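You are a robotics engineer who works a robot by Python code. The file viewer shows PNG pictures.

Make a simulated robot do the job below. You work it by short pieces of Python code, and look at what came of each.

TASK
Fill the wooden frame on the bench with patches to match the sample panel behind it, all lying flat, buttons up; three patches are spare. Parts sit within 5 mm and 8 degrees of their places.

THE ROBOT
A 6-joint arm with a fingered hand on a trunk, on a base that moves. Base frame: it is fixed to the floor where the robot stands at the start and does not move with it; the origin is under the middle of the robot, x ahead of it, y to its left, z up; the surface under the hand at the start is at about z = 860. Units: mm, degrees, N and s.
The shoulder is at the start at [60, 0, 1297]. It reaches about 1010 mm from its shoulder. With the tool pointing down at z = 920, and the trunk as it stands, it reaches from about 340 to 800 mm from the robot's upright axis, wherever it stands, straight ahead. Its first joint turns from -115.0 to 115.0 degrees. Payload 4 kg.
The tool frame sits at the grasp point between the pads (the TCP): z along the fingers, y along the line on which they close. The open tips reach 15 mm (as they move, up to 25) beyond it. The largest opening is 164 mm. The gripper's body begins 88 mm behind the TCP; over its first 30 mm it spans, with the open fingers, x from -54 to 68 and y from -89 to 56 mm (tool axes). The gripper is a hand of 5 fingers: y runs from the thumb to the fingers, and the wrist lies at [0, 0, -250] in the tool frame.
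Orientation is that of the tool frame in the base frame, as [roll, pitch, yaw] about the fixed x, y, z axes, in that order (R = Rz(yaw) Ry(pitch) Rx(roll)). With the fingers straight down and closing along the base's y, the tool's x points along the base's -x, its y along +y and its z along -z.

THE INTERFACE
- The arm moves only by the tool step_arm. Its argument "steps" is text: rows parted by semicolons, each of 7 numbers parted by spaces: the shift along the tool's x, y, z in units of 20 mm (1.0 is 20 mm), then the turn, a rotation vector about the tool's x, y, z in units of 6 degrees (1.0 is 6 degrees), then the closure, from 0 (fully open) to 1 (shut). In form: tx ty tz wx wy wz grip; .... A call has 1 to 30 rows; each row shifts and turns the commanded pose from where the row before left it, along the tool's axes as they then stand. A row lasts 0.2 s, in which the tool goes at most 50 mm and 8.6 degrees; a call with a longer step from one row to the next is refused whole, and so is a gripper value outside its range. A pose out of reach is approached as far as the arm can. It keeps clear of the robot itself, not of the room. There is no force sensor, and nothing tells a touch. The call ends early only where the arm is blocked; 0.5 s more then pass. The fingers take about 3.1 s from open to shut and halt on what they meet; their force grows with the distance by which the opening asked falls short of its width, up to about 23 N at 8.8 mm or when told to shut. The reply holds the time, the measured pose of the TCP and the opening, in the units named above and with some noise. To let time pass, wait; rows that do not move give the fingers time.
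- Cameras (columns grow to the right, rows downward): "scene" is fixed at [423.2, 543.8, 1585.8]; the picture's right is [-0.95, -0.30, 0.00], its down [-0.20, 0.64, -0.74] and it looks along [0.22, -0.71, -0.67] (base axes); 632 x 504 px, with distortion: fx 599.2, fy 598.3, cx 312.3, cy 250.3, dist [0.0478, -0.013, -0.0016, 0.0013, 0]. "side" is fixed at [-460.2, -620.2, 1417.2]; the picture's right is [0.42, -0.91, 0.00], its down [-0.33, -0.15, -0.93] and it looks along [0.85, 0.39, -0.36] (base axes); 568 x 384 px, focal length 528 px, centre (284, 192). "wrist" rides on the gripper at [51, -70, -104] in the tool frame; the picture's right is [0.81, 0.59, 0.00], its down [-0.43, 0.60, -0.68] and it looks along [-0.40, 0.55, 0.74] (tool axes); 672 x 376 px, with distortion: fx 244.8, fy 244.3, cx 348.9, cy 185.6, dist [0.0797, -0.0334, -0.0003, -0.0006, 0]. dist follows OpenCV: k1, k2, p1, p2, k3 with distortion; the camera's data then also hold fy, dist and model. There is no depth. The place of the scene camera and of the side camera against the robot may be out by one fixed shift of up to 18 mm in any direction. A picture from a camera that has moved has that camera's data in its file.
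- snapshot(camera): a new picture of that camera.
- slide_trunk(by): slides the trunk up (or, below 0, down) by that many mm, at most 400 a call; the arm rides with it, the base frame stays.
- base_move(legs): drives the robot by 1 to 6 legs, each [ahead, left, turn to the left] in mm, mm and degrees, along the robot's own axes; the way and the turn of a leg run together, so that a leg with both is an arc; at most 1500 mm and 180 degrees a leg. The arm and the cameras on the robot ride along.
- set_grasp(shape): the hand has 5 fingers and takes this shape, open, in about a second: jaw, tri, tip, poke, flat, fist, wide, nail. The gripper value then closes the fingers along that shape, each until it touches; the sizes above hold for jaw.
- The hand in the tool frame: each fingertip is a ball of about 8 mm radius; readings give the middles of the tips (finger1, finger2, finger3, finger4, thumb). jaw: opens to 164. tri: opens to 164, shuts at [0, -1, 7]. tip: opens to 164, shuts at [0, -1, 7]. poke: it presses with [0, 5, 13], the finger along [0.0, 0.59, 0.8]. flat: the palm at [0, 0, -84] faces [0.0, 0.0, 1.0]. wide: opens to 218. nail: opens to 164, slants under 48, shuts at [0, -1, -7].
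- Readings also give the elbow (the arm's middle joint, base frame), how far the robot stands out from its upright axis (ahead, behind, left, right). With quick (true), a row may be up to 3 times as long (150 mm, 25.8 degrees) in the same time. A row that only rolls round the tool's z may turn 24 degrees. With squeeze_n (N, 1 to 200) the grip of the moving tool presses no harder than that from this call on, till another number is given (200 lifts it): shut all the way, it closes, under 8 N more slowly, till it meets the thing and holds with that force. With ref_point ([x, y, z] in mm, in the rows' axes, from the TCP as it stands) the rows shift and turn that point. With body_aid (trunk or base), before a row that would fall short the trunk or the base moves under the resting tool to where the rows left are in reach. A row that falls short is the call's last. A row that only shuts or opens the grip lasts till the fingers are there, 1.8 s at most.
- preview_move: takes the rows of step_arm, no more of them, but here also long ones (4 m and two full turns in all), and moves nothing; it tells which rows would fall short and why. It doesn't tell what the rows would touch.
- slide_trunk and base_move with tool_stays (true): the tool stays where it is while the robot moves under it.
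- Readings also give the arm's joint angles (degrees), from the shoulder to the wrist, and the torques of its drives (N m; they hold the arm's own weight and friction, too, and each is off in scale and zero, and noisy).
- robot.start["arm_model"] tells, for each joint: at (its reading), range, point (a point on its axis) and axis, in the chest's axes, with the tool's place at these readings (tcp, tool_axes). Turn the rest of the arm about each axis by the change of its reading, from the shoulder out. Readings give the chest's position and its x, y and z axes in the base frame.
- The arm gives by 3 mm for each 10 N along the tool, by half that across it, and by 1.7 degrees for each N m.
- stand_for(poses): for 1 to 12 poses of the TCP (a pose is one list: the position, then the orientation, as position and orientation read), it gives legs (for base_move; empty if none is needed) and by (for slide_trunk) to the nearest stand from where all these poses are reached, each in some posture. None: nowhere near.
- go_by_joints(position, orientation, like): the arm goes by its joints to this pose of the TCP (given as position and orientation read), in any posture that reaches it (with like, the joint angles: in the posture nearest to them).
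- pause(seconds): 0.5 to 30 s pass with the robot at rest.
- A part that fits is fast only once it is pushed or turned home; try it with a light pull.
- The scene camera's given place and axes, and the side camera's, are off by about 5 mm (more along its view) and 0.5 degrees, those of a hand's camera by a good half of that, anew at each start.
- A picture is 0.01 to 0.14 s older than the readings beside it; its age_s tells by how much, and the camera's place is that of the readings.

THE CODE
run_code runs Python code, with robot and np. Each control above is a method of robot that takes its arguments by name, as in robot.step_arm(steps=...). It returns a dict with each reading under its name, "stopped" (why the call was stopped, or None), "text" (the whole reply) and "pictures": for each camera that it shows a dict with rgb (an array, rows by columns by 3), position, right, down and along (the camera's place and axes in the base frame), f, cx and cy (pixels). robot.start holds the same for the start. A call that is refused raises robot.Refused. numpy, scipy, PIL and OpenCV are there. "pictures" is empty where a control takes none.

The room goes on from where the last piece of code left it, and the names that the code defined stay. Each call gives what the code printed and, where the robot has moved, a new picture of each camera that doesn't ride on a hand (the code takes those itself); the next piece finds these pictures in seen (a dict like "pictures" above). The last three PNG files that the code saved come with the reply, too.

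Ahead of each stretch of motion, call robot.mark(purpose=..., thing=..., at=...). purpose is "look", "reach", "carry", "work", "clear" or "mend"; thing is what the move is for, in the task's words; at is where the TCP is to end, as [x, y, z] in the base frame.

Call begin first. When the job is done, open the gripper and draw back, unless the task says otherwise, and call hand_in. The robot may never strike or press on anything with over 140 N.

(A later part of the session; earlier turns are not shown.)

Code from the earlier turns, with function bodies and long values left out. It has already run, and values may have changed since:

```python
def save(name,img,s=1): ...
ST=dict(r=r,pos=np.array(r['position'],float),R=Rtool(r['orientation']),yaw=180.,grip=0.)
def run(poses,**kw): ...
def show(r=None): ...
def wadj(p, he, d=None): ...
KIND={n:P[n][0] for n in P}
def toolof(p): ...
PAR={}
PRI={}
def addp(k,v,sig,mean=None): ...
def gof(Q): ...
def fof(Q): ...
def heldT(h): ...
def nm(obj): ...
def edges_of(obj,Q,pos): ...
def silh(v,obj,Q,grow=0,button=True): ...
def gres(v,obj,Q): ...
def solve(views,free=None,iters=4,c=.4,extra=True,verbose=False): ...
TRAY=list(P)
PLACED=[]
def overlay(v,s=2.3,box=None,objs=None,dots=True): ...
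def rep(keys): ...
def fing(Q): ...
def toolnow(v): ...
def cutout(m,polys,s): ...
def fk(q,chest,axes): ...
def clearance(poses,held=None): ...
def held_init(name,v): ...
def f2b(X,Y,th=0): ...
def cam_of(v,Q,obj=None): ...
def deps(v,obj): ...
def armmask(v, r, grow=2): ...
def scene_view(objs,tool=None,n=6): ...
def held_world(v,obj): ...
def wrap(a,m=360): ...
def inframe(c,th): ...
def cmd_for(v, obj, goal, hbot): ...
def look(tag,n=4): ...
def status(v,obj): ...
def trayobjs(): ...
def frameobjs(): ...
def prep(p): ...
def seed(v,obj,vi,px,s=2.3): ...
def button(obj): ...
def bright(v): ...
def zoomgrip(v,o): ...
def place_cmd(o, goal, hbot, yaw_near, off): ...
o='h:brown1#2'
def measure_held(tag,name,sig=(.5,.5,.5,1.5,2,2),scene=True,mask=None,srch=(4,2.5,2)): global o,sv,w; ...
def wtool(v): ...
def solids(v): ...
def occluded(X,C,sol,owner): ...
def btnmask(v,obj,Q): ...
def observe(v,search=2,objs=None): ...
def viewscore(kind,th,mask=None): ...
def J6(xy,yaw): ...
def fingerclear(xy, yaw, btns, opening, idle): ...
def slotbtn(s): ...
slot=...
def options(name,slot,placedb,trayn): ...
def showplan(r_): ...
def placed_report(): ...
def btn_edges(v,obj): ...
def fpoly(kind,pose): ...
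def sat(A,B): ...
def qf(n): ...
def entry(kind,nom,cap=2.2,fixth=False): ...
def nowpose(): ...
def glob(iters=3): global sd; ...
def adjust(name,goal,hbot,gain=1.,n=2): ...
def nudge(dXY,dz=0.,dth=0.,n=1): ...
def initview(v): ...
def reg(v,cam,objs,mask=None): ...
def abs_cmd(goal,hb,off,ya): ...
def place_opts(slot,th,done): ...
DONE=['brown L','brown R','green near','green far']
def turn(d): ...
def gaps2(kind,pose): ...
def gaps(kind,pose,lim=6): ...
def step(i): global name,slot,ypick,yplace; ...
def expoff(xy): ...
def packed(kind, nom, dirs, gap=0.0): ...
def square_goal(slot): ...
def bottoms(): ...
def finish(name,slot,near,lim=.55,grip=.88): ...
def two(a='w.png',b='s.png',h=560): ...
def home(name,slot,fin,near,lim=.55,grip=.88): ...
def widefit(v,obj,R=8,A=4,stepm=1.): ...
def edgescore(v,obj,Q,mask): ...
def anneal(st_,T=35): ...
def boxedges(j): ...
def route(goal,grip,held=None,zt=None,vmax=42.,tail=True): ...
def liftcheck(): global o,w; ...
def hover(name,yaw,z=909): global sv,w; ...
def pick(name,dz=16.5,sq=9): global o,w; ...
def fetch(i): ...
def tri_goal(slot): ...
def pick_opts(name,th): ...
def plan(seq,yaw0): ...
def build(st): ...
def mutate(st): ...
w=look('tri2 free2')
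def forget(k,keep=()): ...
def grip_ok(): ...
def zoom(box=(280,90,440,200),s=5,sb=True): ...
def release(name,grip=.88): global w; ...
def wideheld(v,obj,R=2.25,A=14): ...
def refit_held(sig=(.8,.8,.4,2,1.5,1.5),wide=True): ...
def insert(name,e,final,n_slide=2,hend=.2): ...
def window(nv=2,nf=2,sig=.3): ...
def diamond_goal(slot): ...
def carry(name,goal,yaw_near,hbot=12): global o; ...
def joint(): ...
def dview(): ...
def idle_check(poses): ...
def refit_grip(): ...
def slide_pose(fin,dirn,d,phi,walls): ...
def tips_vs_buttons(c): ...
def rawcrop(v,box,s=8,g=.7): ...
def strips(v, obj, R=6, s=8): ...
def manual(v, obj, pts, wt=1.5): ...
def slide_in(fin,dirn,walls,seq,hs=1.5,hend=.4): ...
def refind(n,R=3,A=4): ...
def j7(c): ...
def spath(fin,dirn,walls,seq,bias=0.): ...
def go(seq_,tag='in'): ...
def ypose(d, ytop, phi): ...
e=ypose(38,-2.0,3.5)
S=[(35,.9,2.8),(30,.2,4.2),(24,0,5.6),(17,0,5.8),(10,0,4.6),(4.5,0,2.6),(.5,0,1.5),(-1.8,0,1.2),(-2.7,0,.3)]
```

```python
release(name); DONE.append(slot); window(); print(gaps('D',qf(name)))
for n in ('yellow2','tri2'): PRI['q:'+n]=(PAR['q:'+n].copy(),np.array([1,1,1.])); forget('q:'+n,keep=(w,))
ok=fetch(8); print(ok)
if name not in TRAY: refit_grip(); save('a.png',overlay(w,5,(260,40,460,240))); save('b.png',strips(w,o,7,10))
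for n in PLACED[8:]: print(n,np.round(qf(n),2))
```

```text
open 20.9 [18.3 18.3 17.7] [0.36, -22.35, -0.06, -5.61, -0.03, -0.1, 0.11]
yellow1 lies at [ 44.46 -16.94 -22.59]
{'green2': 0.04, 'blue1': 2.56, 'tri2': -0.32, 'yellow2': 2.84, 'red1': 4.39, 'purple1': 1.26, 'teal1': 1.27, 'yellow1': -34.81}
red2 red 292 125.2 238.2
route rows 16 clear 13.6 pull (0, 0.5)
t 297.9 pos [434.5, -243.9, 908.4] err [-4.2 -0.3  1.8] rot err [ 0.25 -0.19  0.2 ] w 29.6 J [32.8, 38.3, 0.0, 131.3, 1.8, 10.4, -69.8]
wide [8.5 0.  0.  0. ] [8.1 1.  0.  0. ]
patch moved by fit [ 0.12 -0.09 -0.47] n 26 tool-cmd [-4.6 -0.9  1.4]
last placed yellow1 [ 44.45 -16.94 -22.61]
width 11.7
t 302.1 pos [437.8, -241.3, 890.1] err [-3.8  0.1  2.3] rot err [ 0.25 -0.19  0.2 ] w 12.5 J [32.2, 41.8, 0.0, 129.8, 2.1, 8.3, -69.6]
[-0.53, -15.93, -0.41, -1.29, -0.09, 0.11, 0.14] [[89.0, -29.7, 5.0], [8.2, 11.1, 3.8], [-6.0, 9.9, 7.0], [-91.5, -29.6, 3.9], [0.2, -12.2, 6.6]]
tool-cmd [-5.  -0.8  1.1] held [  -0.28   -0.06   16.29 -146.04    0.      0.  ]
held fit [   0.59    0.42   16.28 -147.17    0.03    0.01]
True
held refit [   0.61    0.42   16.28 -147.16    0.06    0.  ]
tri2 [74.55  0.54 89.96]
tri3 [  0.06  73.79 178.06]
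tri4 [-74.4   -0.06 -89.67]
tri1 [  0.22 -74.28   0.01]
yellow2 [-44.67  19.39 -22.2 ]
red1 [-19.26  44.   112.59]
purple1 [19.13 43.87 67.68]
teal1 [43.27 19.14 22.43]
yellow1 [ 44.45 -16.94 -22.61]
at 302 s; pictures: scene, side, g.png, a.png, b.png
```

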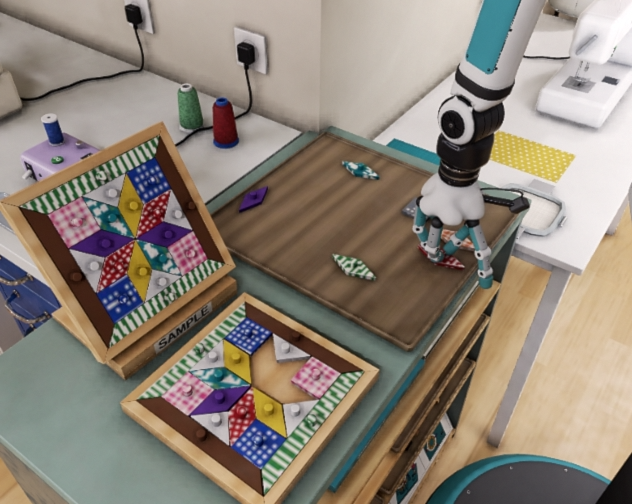

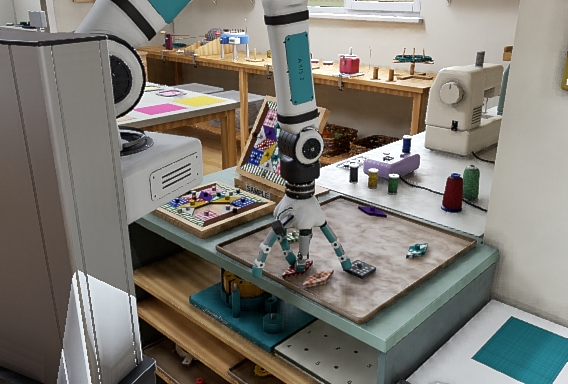

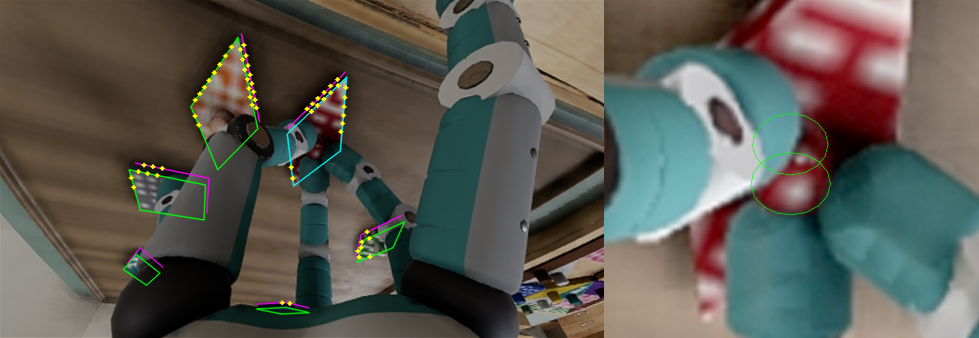

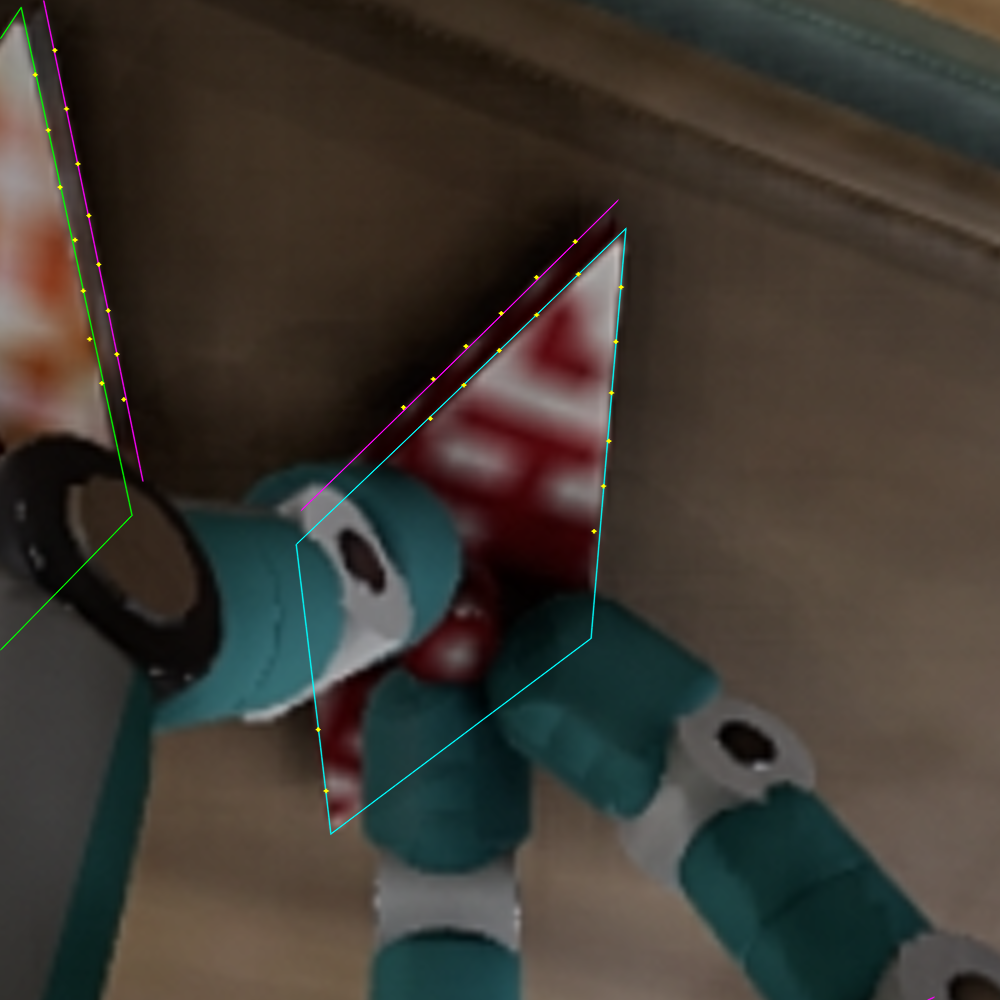

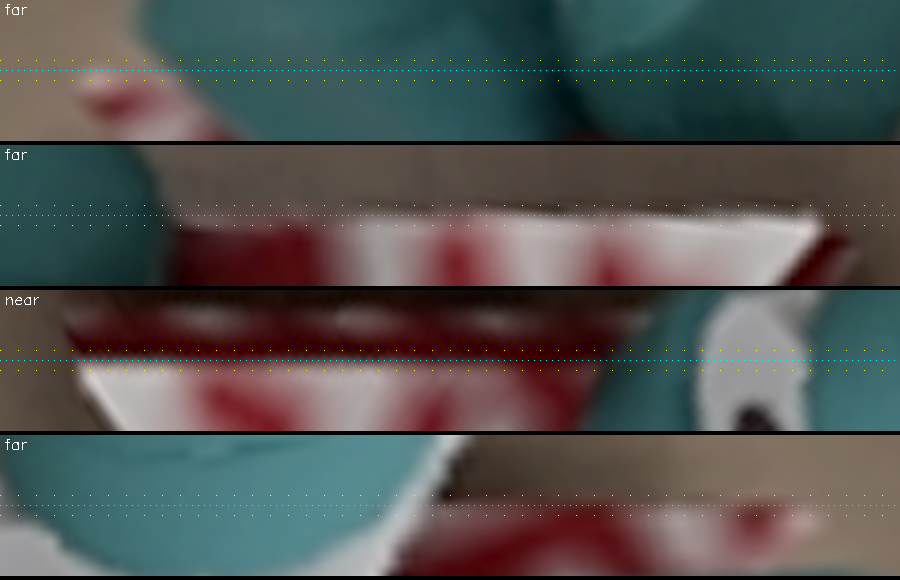

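```python
e,fin,outer=diamond_goal(slot)
tp=np.array(ST['r']['fingertips']); pos,R=toolnow(w)
for k in (0,3): print(np.round(pos+R@tp[k],1),[(n,round(float(np.linalg.norm(button('p:'+n)[:2]-(pos+R@tp[k])[:2])),1)) for n in TRAY])
for yp in (yplace,yplace-180):
  for q in (e,fin):
    c=place_cmd(o,q,.5,yp,expoff(f2b(*q))+[0,0,.7]); print(np.round(c,1),round(j7(c)),tips_vs_buttons(c),clearance([c],('D',PAR[o]))[0])
for n in ('yellow1','tri1','blue1','yellow2','red1'): print(n,np.round(fpoly(KIND[n],qf(n)),1).tolist())
```

```text
entry [ 17.45 -41.48 292.51] {'brown1': 2.24, 'blue1': 1.79, 'tri1': 1.48, 'yellow2': 2.6, 'red1': 1.83, 'purple1': 2.19, 'teal1': 1.73, 'yellow1': 1.63}
final [ 19.27 -43.19 292.5 ] {'brown1': 0.53, 'blue1': -0.02, 'tri1': 1.55, 'red1': 3.65, 'purple1': 2.1, 'teal1': 2.96, 'yellow1': 1.55} press on ['blue1']
[ 360.9 -186.8  883.7] [('xgreen', 211.5), ('xorange', 121.9), ('purple2', 449.9), ('teal2', 373.1), ('xgrey', 214.7)]
[ 465.5 -333.9  884.8] [('xgreen', 191.9), ('xorange', 61.5), ('purple2', 334.0), ('teal2', 197.9), ('xgrey', 34.9)]
[649.5  57.2 897.  240.5] -139 [(33.8, 'brown1', 894.3), (3.8, 'pink1', 895.4)] 69.2
[650.7  55.  897.  240.5] -139 [(36.3, 'brown1', 894.3), (5.8, 'pink1', 895.4)] 67.2
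[648.2  56.6 897.   60.5] 41 [(3.2, 'purple1', 894.3), (27.5, 'brown1', 895.4)] 79.2
[649.3  54.4 897.   60.5] 41 [(0.9, 'purple1', 894.3), (27.5, 'brown1', 895.4)] 77.4
yellow1 [[86.4, -34.4], [51.7, 0.4], [2.5, 0.5], [37.2, -34.3]]
tri1 [[35.2, -85.9], [0.2, -51.0], [-34.8, -86.0]]
blue1 [[86.1, -36.7], [36.7, -36.7], [36.7, -86.2], [86.1, -86.2]]
yellow2 [[-2.6, 2.2], [-37.6, 36.8], [-86.8, 36.6], [-51.8, 1.9]]
red1 [[-36.7, 86.0], [-36.6, 36.8], [-1.8, 2.0], [-1.9, 51.2]]
at 302 s; pictures: none, as the robot has not moved
```

```python
carry(name,e+[.4,1.1,0],yplace,11.); save('b.png',strips(w,o,7,10)); dview(); print(e)
```

```text
route rows 19 clear 58.8 pull (0, 0.5)
t 307.5 pos [648.1, 58.5, 909.2] err [-2.2  0.4  1.7] rot err [-0.15 -0.26 -0.28] w 9.6 J [-11.8, 49.9, 0.0, 100.9, -0.3, 29.0, -138.0]
[[89.0, -29.7, 5.0], [7.2, 9.6, 5.1], [-5.5, 9.1, 7.1], [-89.3, -29.0, 5.4], [0.3, -11.8, 6.8]]
h:red2#2 in frame [ 18.15 -40.73 111.28] corner bottoms over floor [10.5 10.5 10.7 10.6] tool-cmd [-2.3 -0.9  1.9] campose-cmd [-2.6  0.9  1.9] read-cmd [-2.2  0.4  1.7]
[ 0.23 -1.75  0.08 -0.05 -0.02 -0.04] [   0.57    0.39   16.29 -148.2    -0.02    0.06]
wide [(np.float64(8.29), [0.0, 0.0, 0.0]), (np.float64(7.77), [0.0, -0.8, -1.0])]
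h:red2#2 in frame [ 18.19 -40.71 111.16] corner bottoms over floor [10.5 10.5 10.6 10.6] tool-cmd [-2.3 -0.9  1.9] campose-cmd [-2.6  0.9  1.9] read-cmd [-2.2  0.4  1.7]
[   0.55    0.36   16.31 -148.31   -0.09    0.05] 19 {'brown1': 2.61, 'blue1': 0.97, 'tri1': 1.57, 'yellow2': 4.35, 'red1': 3.57, 'purple1': 0.13, 'teal1': 0.09, 'yellow1': -0.29}
h:red2#2 in frame [ 18.21 -40.67 111.12] corner bottoms over floor [10.5 10.5 10.6 10.6] tool-cmd [-2.2 -0.9  1.9] campose-cmd [-2.6  0.9  1.9] read-cmd [-2.2  0.4  1.7]
{'brown1': 2.62, 'blue1': 0.95, 'tri1': 1.59, 'red1': 3.5, 'purple1': 0.08, 'teal1': 0.1, 'yellow1': -0.31}
[ 17.45048541 -41.48437329 292.50915228]
at 308 s; pictures: scene, side, b.png, a.png
```

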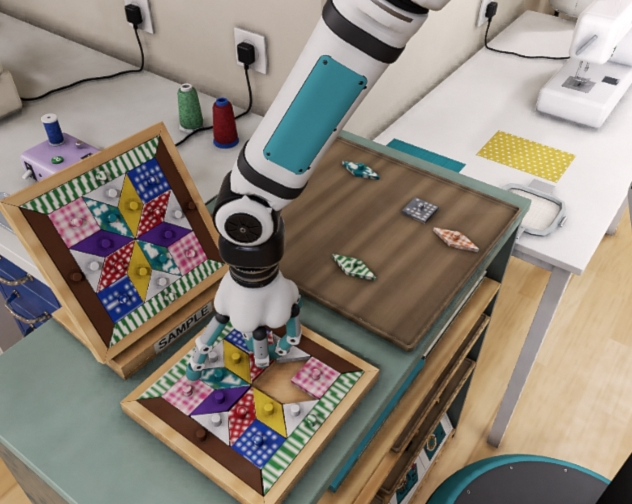

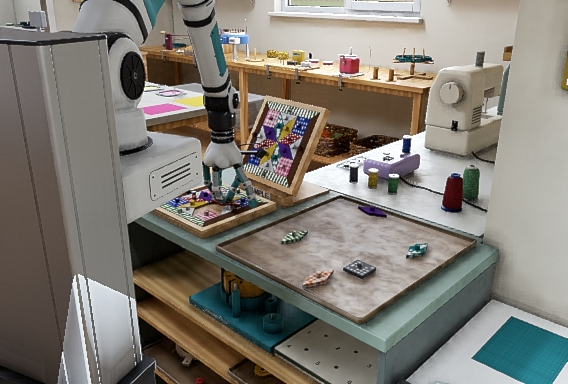

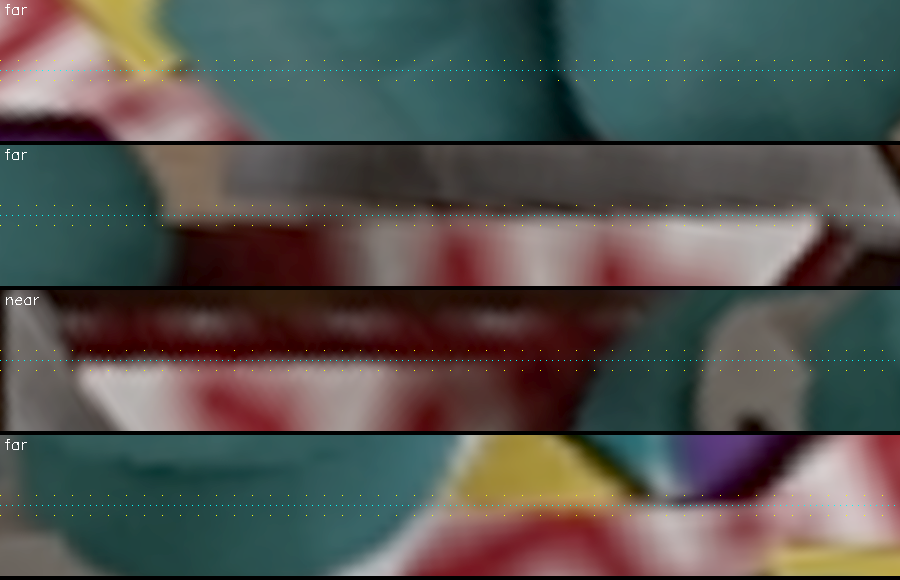

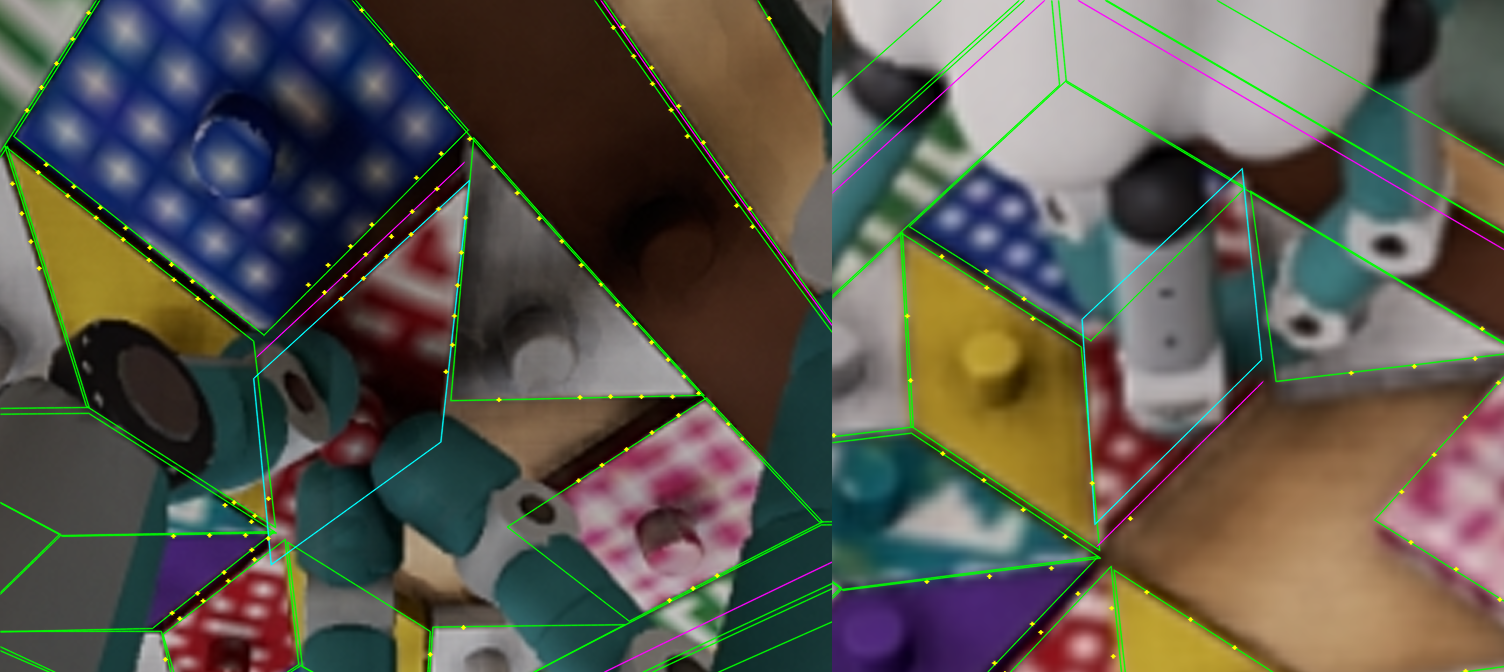

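```python
e,fin,outer=diamond_goal(slot); e2=e+[-.1,-.45,.15]
go([(e2,9.6),(e2,8.2),(e2,6),(e2,3.5)],'half'); save('b.png',strips(w,o,7,10)); dview()
```

```text
entry [ 17.51 -41.5  292.5 ] {'brown1': 2.2, 'blue1': 1.76, 'tri1': 1.5, 'yellow2': 2.79, 'red1': 1.78, 'purple1': 2.12, 'teal1': 1.72, 'yellow1': 1.68}
final [ 19.28 -43.16 292.5 ] {'brown1': 0.55, 'blue1': -0.02, 'tri1': 1.59, 'red1': 3.55, 'purple1': 2.16, 'teal1': 2.99, 'yellow1': 1.59} press on ['blue1']
t 308.6 pos [646.6, 57.4, 902.4] err [-2.5  0.2  1.9] rot err [-0.23 -0.22 -0.41] w 11.5 J [-11.7, 50.6, 0.0, 100.8, -0.4, 28.4, -139.6]
[0.48, -20.22, 0.14, -5.35, -0.1, -0.19, 0.17] [[89.0, -29.7, 5.0], [7.8, 9.3, 4.3], [-6.4, 10.2, 5.6], [-89.3, -29.0, 5.4], [-0.1, -11.4, 5.1]]
h:red2#3 in frame [ 17.65 -42.69 113.71] corner bottoms over floor [3.9 4.  4.1 4. ] tool-cmd [-2.2 -1.6  2.4] campose-cmd [-2.4 -0.2  3.2] read-cmd [-2.5  0.2  1.9]
[ 0.04 -1.49 -0.81  0.01 -0.05 -0.03] [   0.55    0.35   16.33 -147.22   -0.04   -0.04]
{'brown1': 1.39, 'blue1': 0.74, 'tri1': 0.62, 'yellow2': 3.45, 'red1': 1.52, 'purple1': 3.75, 'teal1': 3.37, 'yellow1': 2.27}
at 309 s; pictures: scene, side, b.png, a.png
```

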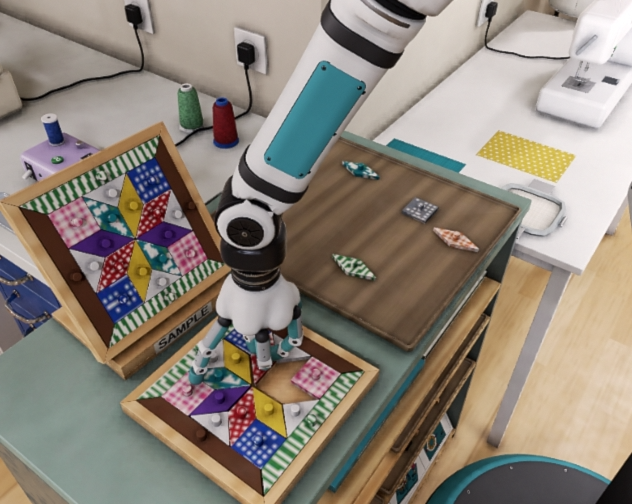

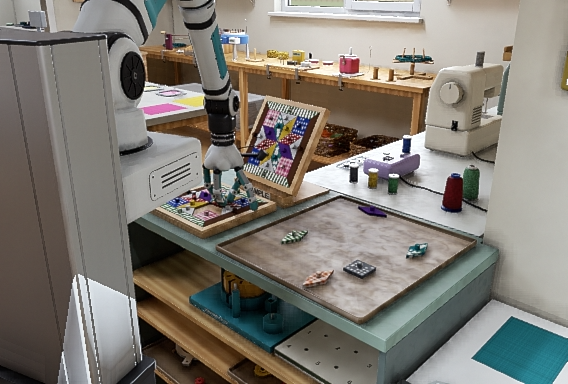

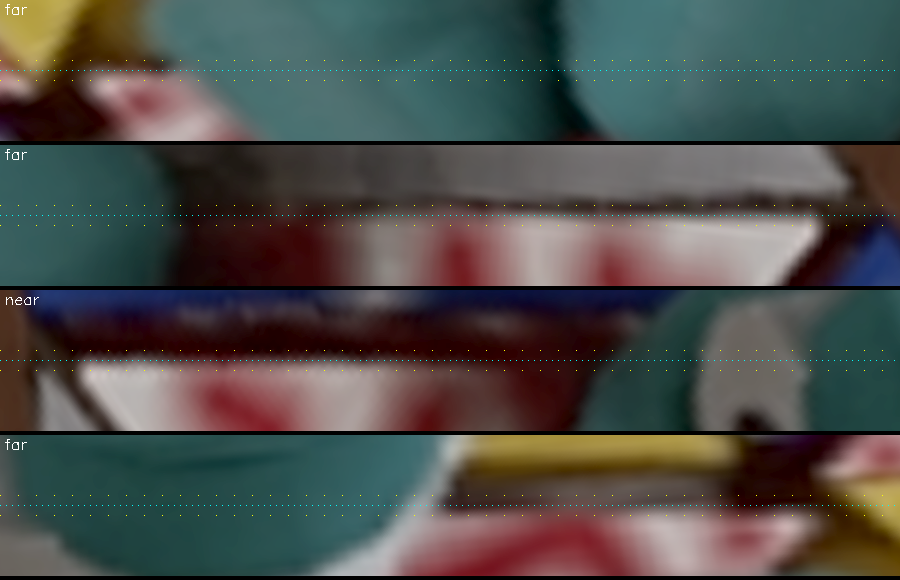

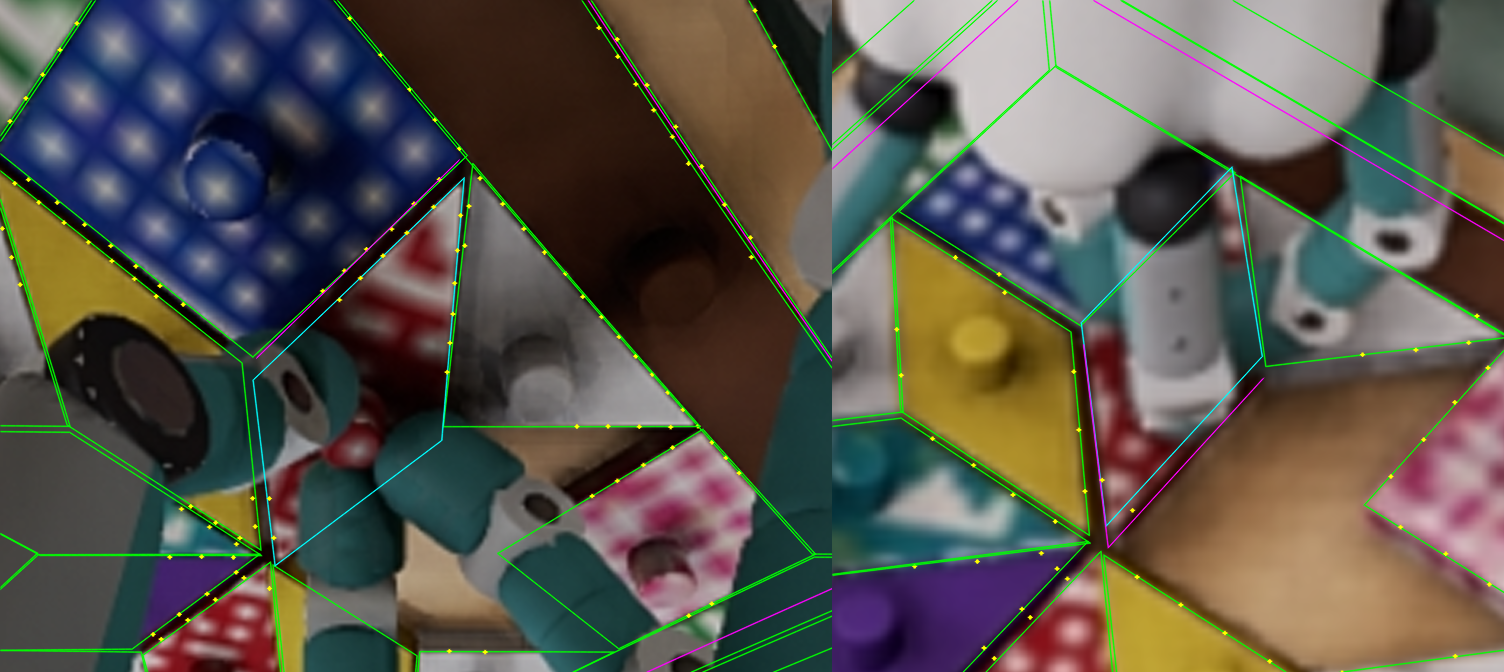

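```python
cur=nowpose(); cur[2]+=180; f2=np.array([19.75,-42.9,292.4])
go([(cur*.7+f2*.3,2.2),(cur*.3+f2*.7,1.3),(f2,.9),(f2,0.)]); save('b.png',strips(w,o,7,10)); dview()
```

```text
t 309.7 pos [647.7, 55.3, 899.7] err [-3.3 -1.   3.2] rot err [-0.09  0.05  0.1 ] w 10.1 J [-11.4, 51.2, 0.0, 100.2, 0.1, 28.4, -139.4]
[-0.63, -20.11, -0.11, -4.77, -0.05, -0.14, 0.17] [[89.0, -29.7, 5.0], [7.8, 10.9, 5.1], [-6.4, 10.2, 5.6], [-89.3, -29.0, 5.4], [-0.1, -11.4, 5.1]]
h:red2#4 in frame [ 18.93 -43.34 113.08] corner bottoms over floor [0.6 0.6 0.5 0.5] tool-cmd [-3.1 -1.8  3. ] campose-cmd [-3.7 -0.5  2.6] read-cmd [-3.3 -1.   3.2]
[ 0.56 -1.32  0.36 -0.   -0.03 -0.01] [   0.59    0.38   16.34 -147.04    0.      0.  ]
{'brown1': 0.54, 'blue1': -0.08, 'tri1': 1.14, 'yellow2': 3.93, 'red1': 2.77, 'purple1': 2.86, 'teal1': 3.36, 'yellow1': 1.9}
at 310 s; pictures: scene, side, b.png, a.png
```

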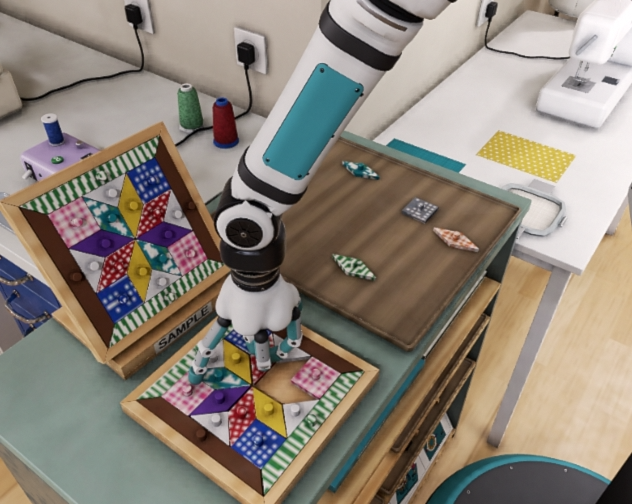

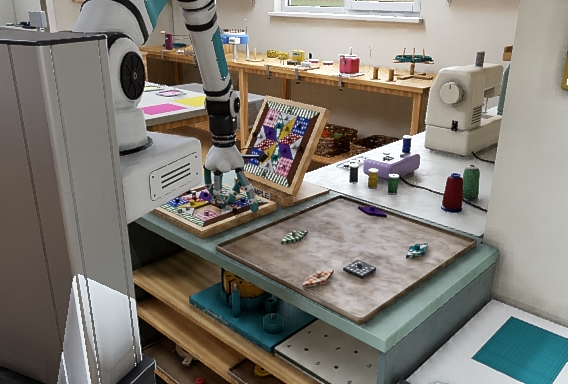

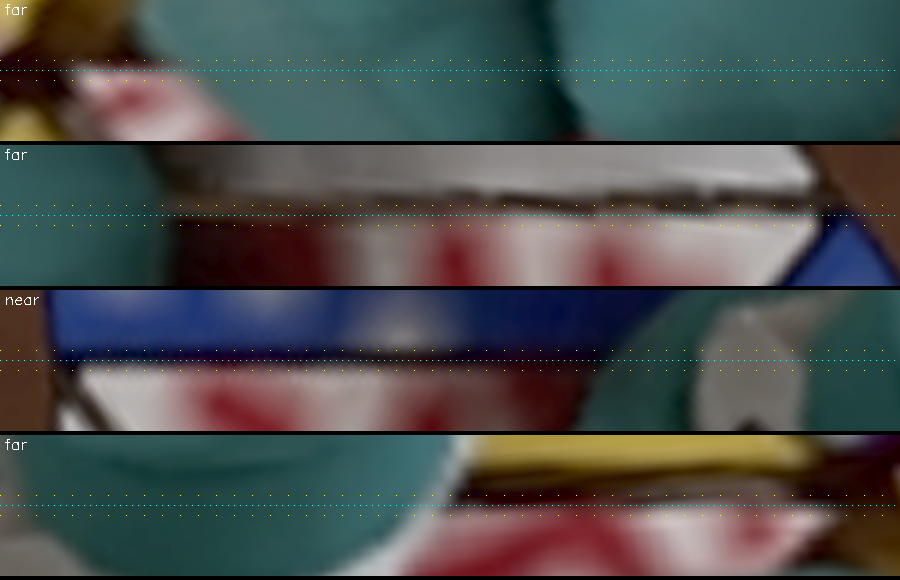

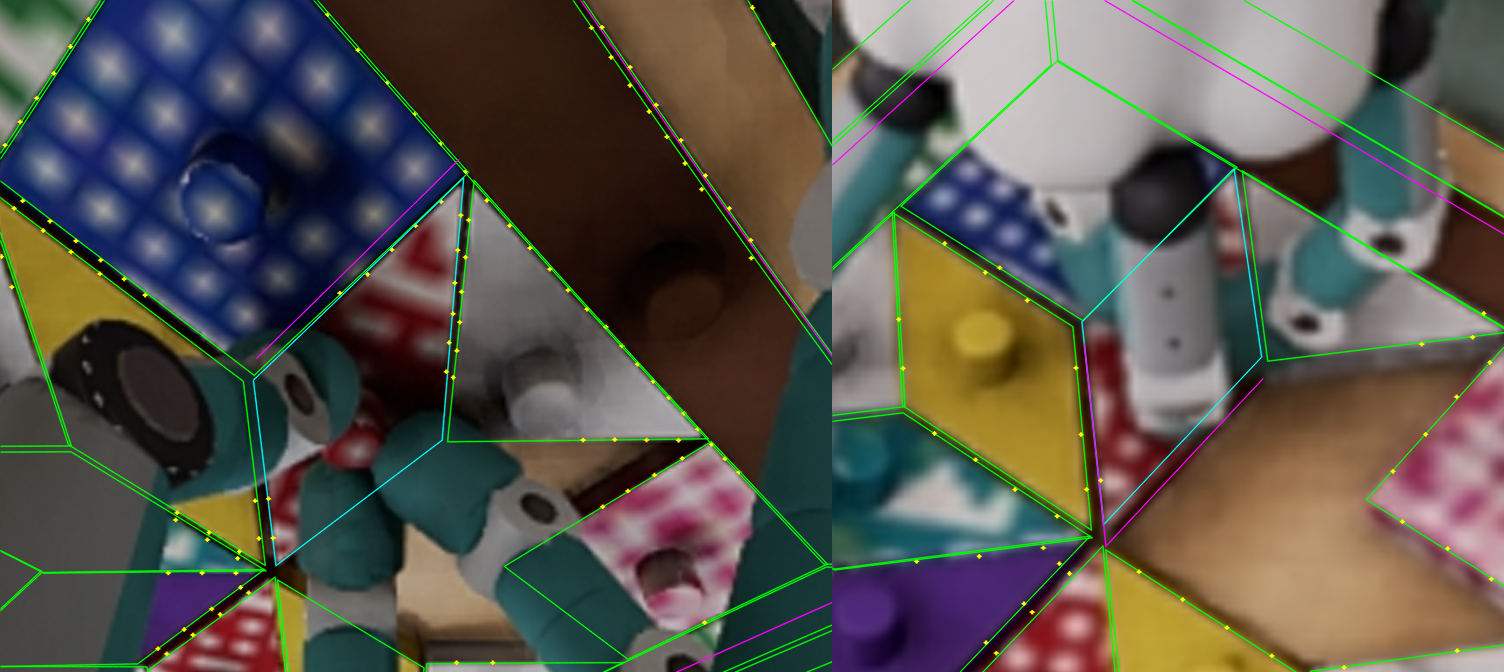

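```python
release(name); DONE.append(slot); window(); print(gaps('D',qf(name)))
ok=fetch(9); print(ok)
if name not in TRAY: refit_grip(); save('a.png',overlay(w,5,(260,40,460,240))); save('b.png',strips(w,o,7,10))
for n in PLACED[8:]: print(n,np.round(qf(n),2))
```

```text
open 19.3 [15.1 19.1 17.2] [0.06, -20.48, -0.02, -4.42, 0.06, -0.1, 0.11]
red2 lies at [ 18.95 -43.33 112.98]
{'brown1': 0.52, 'blue1': -0.02, 'tri1': 1.17, 'yellow2': 3.88, 'red1': 2.86, 'purple1': 2.76, 'teal1': 3.31, 'yellow1': 1.89, 'red2': -34.81}
purple2 purple 247 163.7 138.2
route rows 15 clear 27.9 ((740, -255), (590, -110))
t 315.2 pos [796.1, -298.6, 908.1] err [-3.5 -1.5  1.5] rot err [-0.   0.  -0.1] w 28.5 J [20.6, 74.7, 0.0, 48.9, 0.1, 56.2, -94.2]
wide [7.9 0.  0.  0. ] [7.8 0.  1.  0. ]
patch moved by fit [0.09 0.08 0.3 ] n 23 tool-cmd [-4.7 -2.3  2.7]
last placed red2 [ 18.95 -43.33 112.98]
t 317.7 pos [798.8, -295.6, 890.6] err [-3.4 -1.9  4.1] rot err [ 0.1  -0.03 -0.1 ] w 6.5 J [20.3, 77.6, 0.0, 46.2, 0.2, 56.0, -93.9]
[0.8, -25.14, -0.26, -7.19, -0.08, -0.04, 0.15] [[112.5, -35.4, -10.2], [6.2, 8.8, 7.2], [-6.5, 8.1, 6.6], [-108.9, -36.2, -9.5], [0.0, -13.4, 7.6]]
tool-cmd [-3.6 -2.2  3.4] held [  1.06  -0.71  17.22 -89.63   0.     0.  ]
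held fit [  1.05  -0.69  17.26 -89.55  -0.01  -0.02]
True
held refit [  1.1   -0.7   17.27 -89.47  -0.02  -0.03]
tri2 [74.48  0.44 90.05]
tri3 [  0.09  73.81 178.02]
tri4 [-74.36  -0.08 -89.64]
tri1 [  0.26 -74.19  -0.02]
yellow2 [-44.97  19.25 -21.74]
red1 [-19.    44.07 112.7 ]
purple1 [19.05 43.9  67.62]
teal1 [43.21 19.26 22.33]
yellow1 [ 44.57 -16.72 -22.68]
red2 [ 18.95 -43.33 112.98]
at 318 s; pictures: scene, side, g.png, a.png, b.png
```

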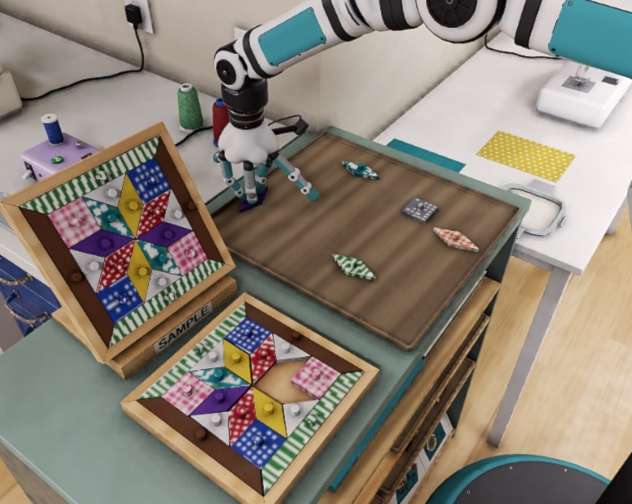

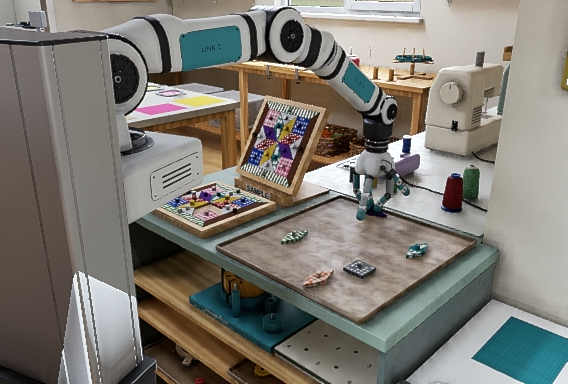

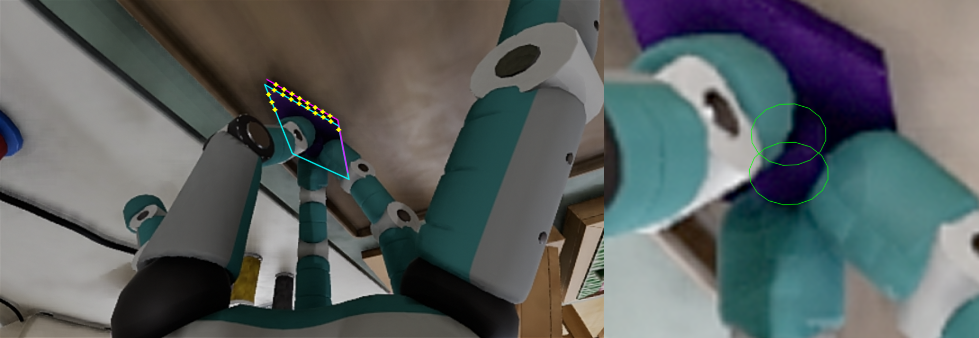

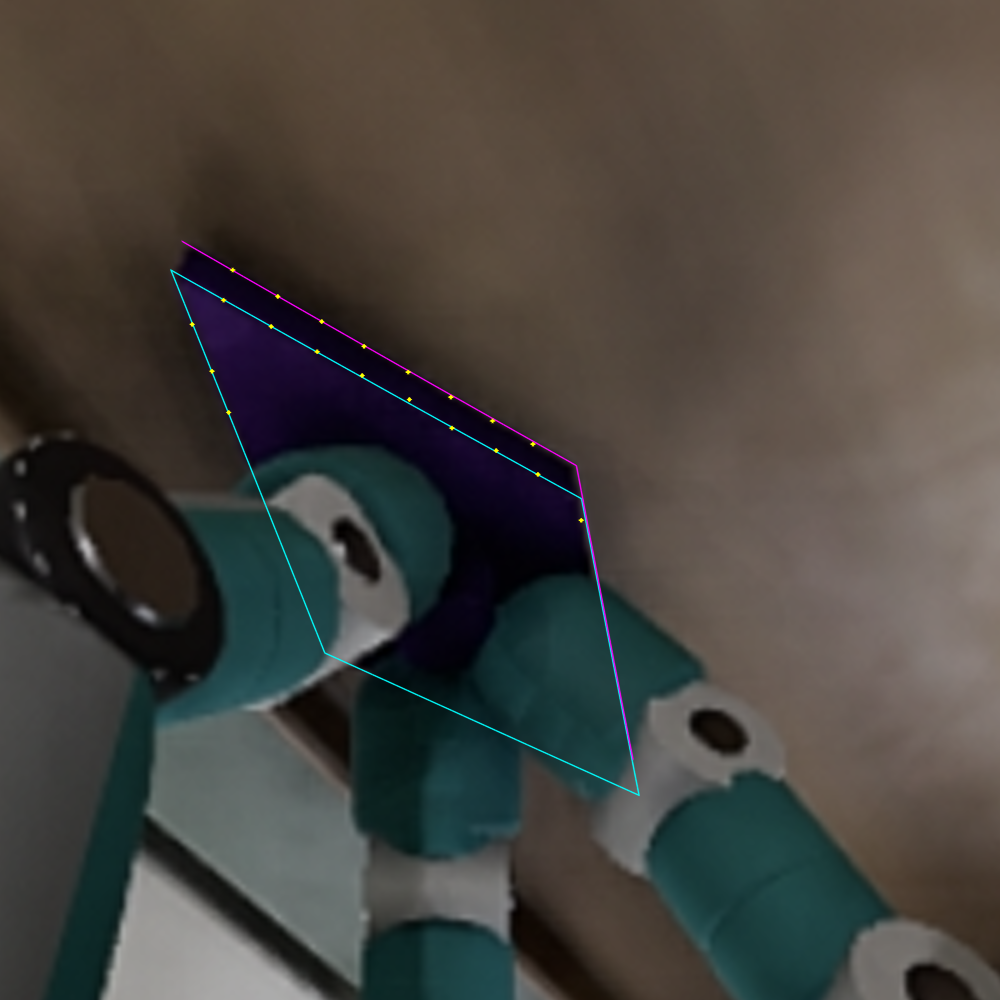

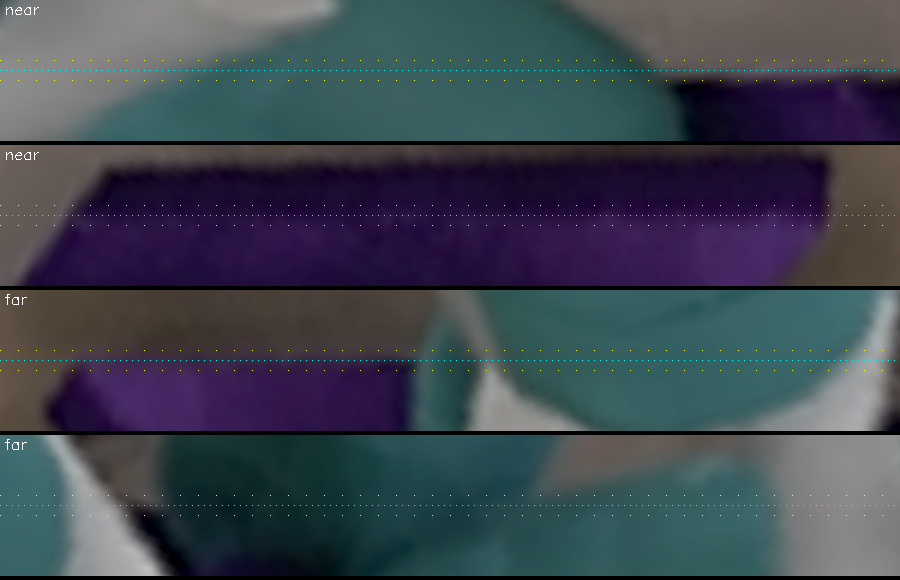

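```python
e,fin,outer=diamond_goal(slot)
run([[*ST['pos'],ST['yaw'],1.]]*2); print(ST['r']['fingertips'])
carry(name,e+[.3,.6,0],yplace,11.); save('b.png',strips(w,o,7,10)); dview(); print(e)
for q in (e,fin): print(tips_vs_buttons(cmd_for(w,o,q,.3)))
```

```text
entry [-17.29 -41.11 247.99] {'brown1': 2.41, 'pink2': 1.21, 'tri1': 1.53, 'yellow2': 2.72, 'red1': 1.61, 'purple1': 1.99, 'teal1': 1.4, 'yellow1': 2.85, 'red2': 1.41}
final [-17.24 -43.77 247.5 ] {'brown1': -0.1, 'pink2': 1.04, 'tri1': -0.02, 'red1': 3.87, 'purple1': 1.59, 'teal1': 3.73, 'yellow1': 3.55, 'red2': 1.04} press on ['tri1']
[[88.5, -29.3, 5.2], [7.5, 9.5, 6.2], [-6.0, 8.0, 6.2], [-92.8, -30.0, 3.9], [-0.5, -11.9, 6.1]]
route rows 17 clear 60.2 ((740, -255), (620, -130))
t 324.1 pos [616.6, 68.7, 910.7] err [-1.3 -0.4  2.2] rot err [ 0.13  0.15 -0.27] w 7.6 J [-13.6, 47.2, 0.0, 106.7, 0.3, 25.9, -34.8]
[[88.5, -29.3, 5.2], [7.5, 9.5, 6.2], [-6.0, 8.0, 6.2], [-92.8, -30.0, 3.9], [0.2, -11.5, 6.3]]
h:purple2#2 in frame [-16.91 -40.55  67.88] corner bottoms over floor [10.3 10.4 10.5 10.4] tool-cmd [-3.1 -1.4  1.6] campose-cmd [-2.6 -1.2  2.4] read-cmd [-1.3 -0.4  2.2]
[-0.45 -0.48 -0.72  0.09  0.01  0.09] [  0.97   0.4   17.21 -89.59   0.31  -0.13]
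wide [(np.float64(7.85), [0.0, 0.0, 0.0]), (np.float64(7.7), [0.0, 0.8, 0.0])]
h:purple2#2 in frame [-16.86 -40.37  67.96] corner bottoms over floor [10.3 10.3 10.5 10.5] tool-cmd [-3.1 -1.4  1.6] campose-cmd [-2.6 -1.2  2.4] read-cmd [-1.3 -0.4  2.2]
[  1.01   0.59  17.21 -89.51   0.29  -0.41] 20 {'brown1': 3.16, 'pink2': 1.65, 'tri1': 1.78, 'yellow2': 2.52, 'red1': 1.41, 'purple1': 1.54, 'teal1': 0.94, 'yellow1': 2.39, 'red2': 0.96}
h:purple2#2 in frame [-16.92 -40.31  67.95] corner bottoms over floor [10.4 10.4 10.6 10.6] tool-cmd [-3.1 -1.3  1.7] campose-cmd [-2.6 -1.2  2.4] read-cmd [-1.3 -0.4  2.2]
{'brown1': 3.25, 'pink2': 1.54, 'tri1': 1.87, 'yellow2': 2.49, 'red1': 1.31, 'purple1': 1.59, 'teal1': 1.0, 'yellow1': 2.45, 'red2': 1.02}
[-17.28994737 -41.11499134 247.98512515]
[(22.1, 'green1', 895.4), (29.5, 'blue1', 896.7)]
[(23.9, 'green1', 895.4), (32.8, 'blue1', 896.7)]
at 324 s; pictures: scene, side, b.png, a.png
```

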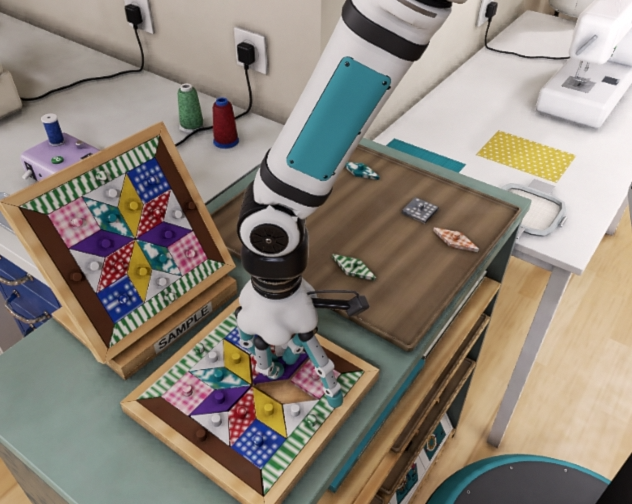

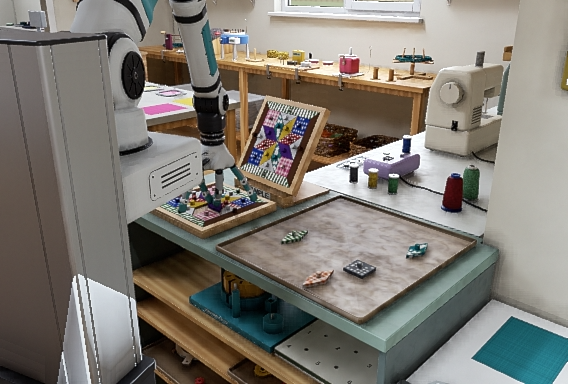

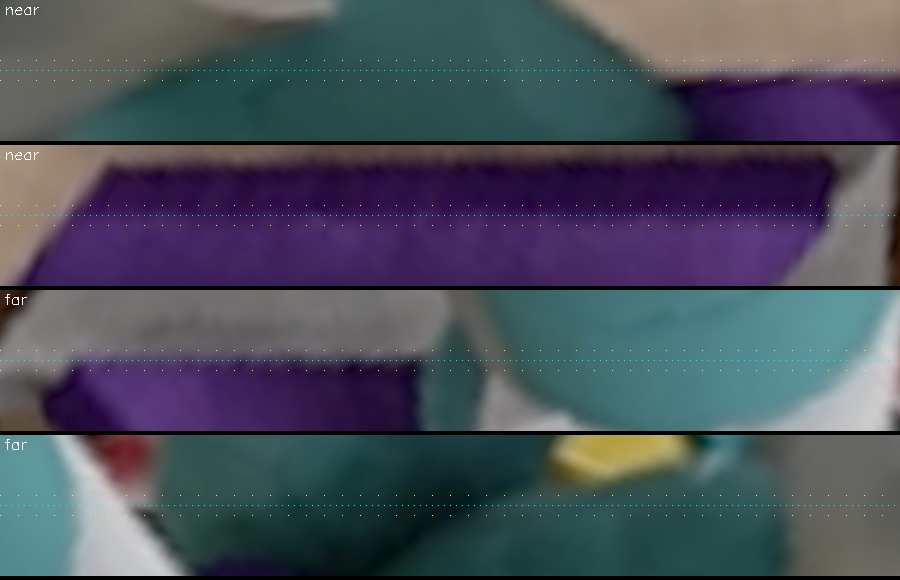

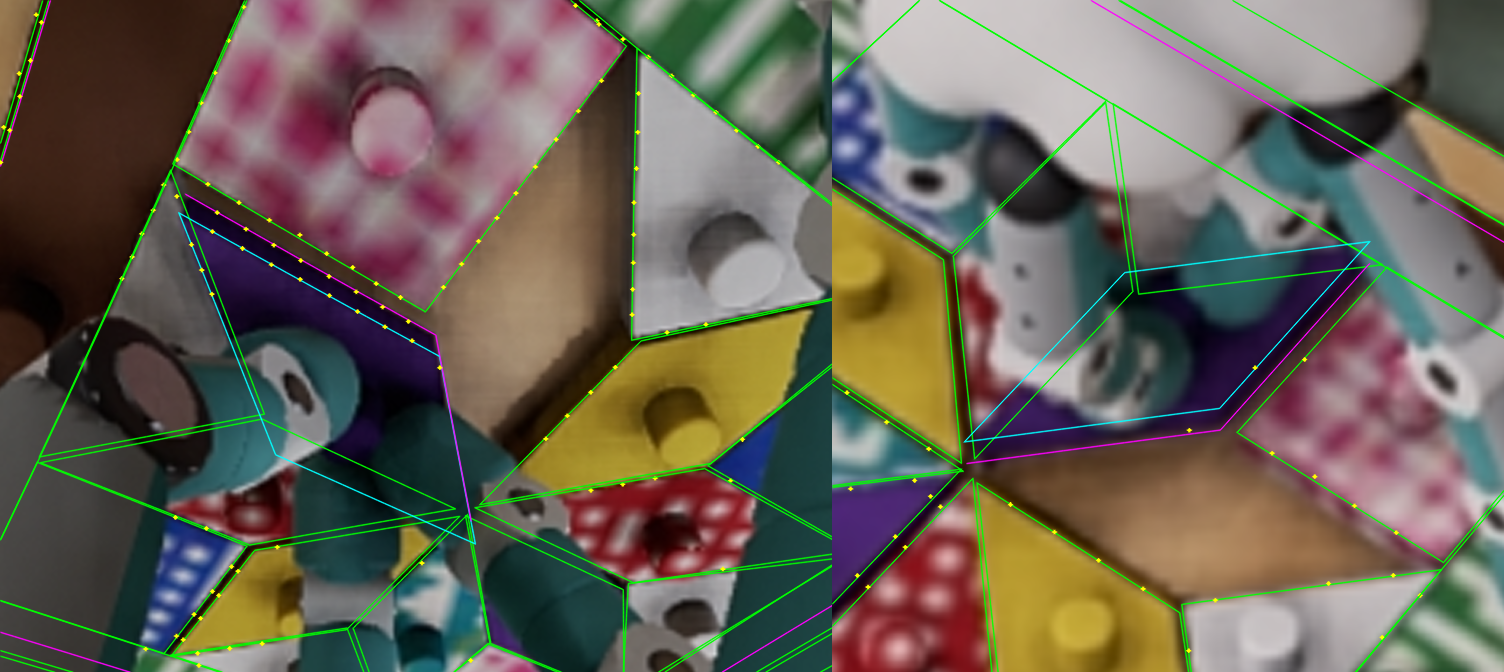

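```python
e2=np.array([-17.25,-40.6,247.95]); print(gaps('D',e2,4))
go([(e2,9.2),(e2,7.6),(e2,5.6),(e2,3.)],'half'); save('b.png',strips(w,o,7,10)); dview()
```

```text
{'brown1': 2.95, 'pink2': 1.21, 'tri1': 1.9, 'yellow2': 2.46, 'red1': 1.28, 'purple1': 1.92, 'teal1': 1.33, 'yellow1': 2.78, 'red2': 1.36}
t 325.2 pos [615.7, 68.4, 902.1] err [-1.8 -0.5  1.1] rot err [ 0.13  0.15 -0.26] w 7.6 J [-13.5, 48.3, 0.0, 106.4, 0.3, 25.3, -34.8]
[0.38, -20.25, 0.27, -4.22, 0.01, 0.01, 0.14] [[88.5, -29.3, 5.2], [7.5, 9.5, 6.2], [-6.0, 8.0, 6.2], [-92.8, -30.0, 3.9], [0.2, -11.5, 6.3]]
h:purple2#3 in frame [-17.22 -41.06  67.94] corner bottoms over floor [2.7 2.7 2.8 2.7] tool-cmd [-3.3 -1.8  1.4] campose-cmd [-3.  -1.3  1.4] read-cmd [-1.8 -0.5  1.1]
[-0.28 -0.62  0.03  0.05 -0.02  0.05] [  0.96   0.63  17.21 -89.5    0.15  -0.17]
{'brown1': 2.5, 'pink2': 1.24, 'tri1': 1.56, 'yellow2': 2.81, 'red1': 1.64, 'purple1': 1.88, 'teal1': 1.29, 'yellow1': 2.75, 'red2': 1.32}
at 325 s; pictures: scene, side, b.png, a.png
```

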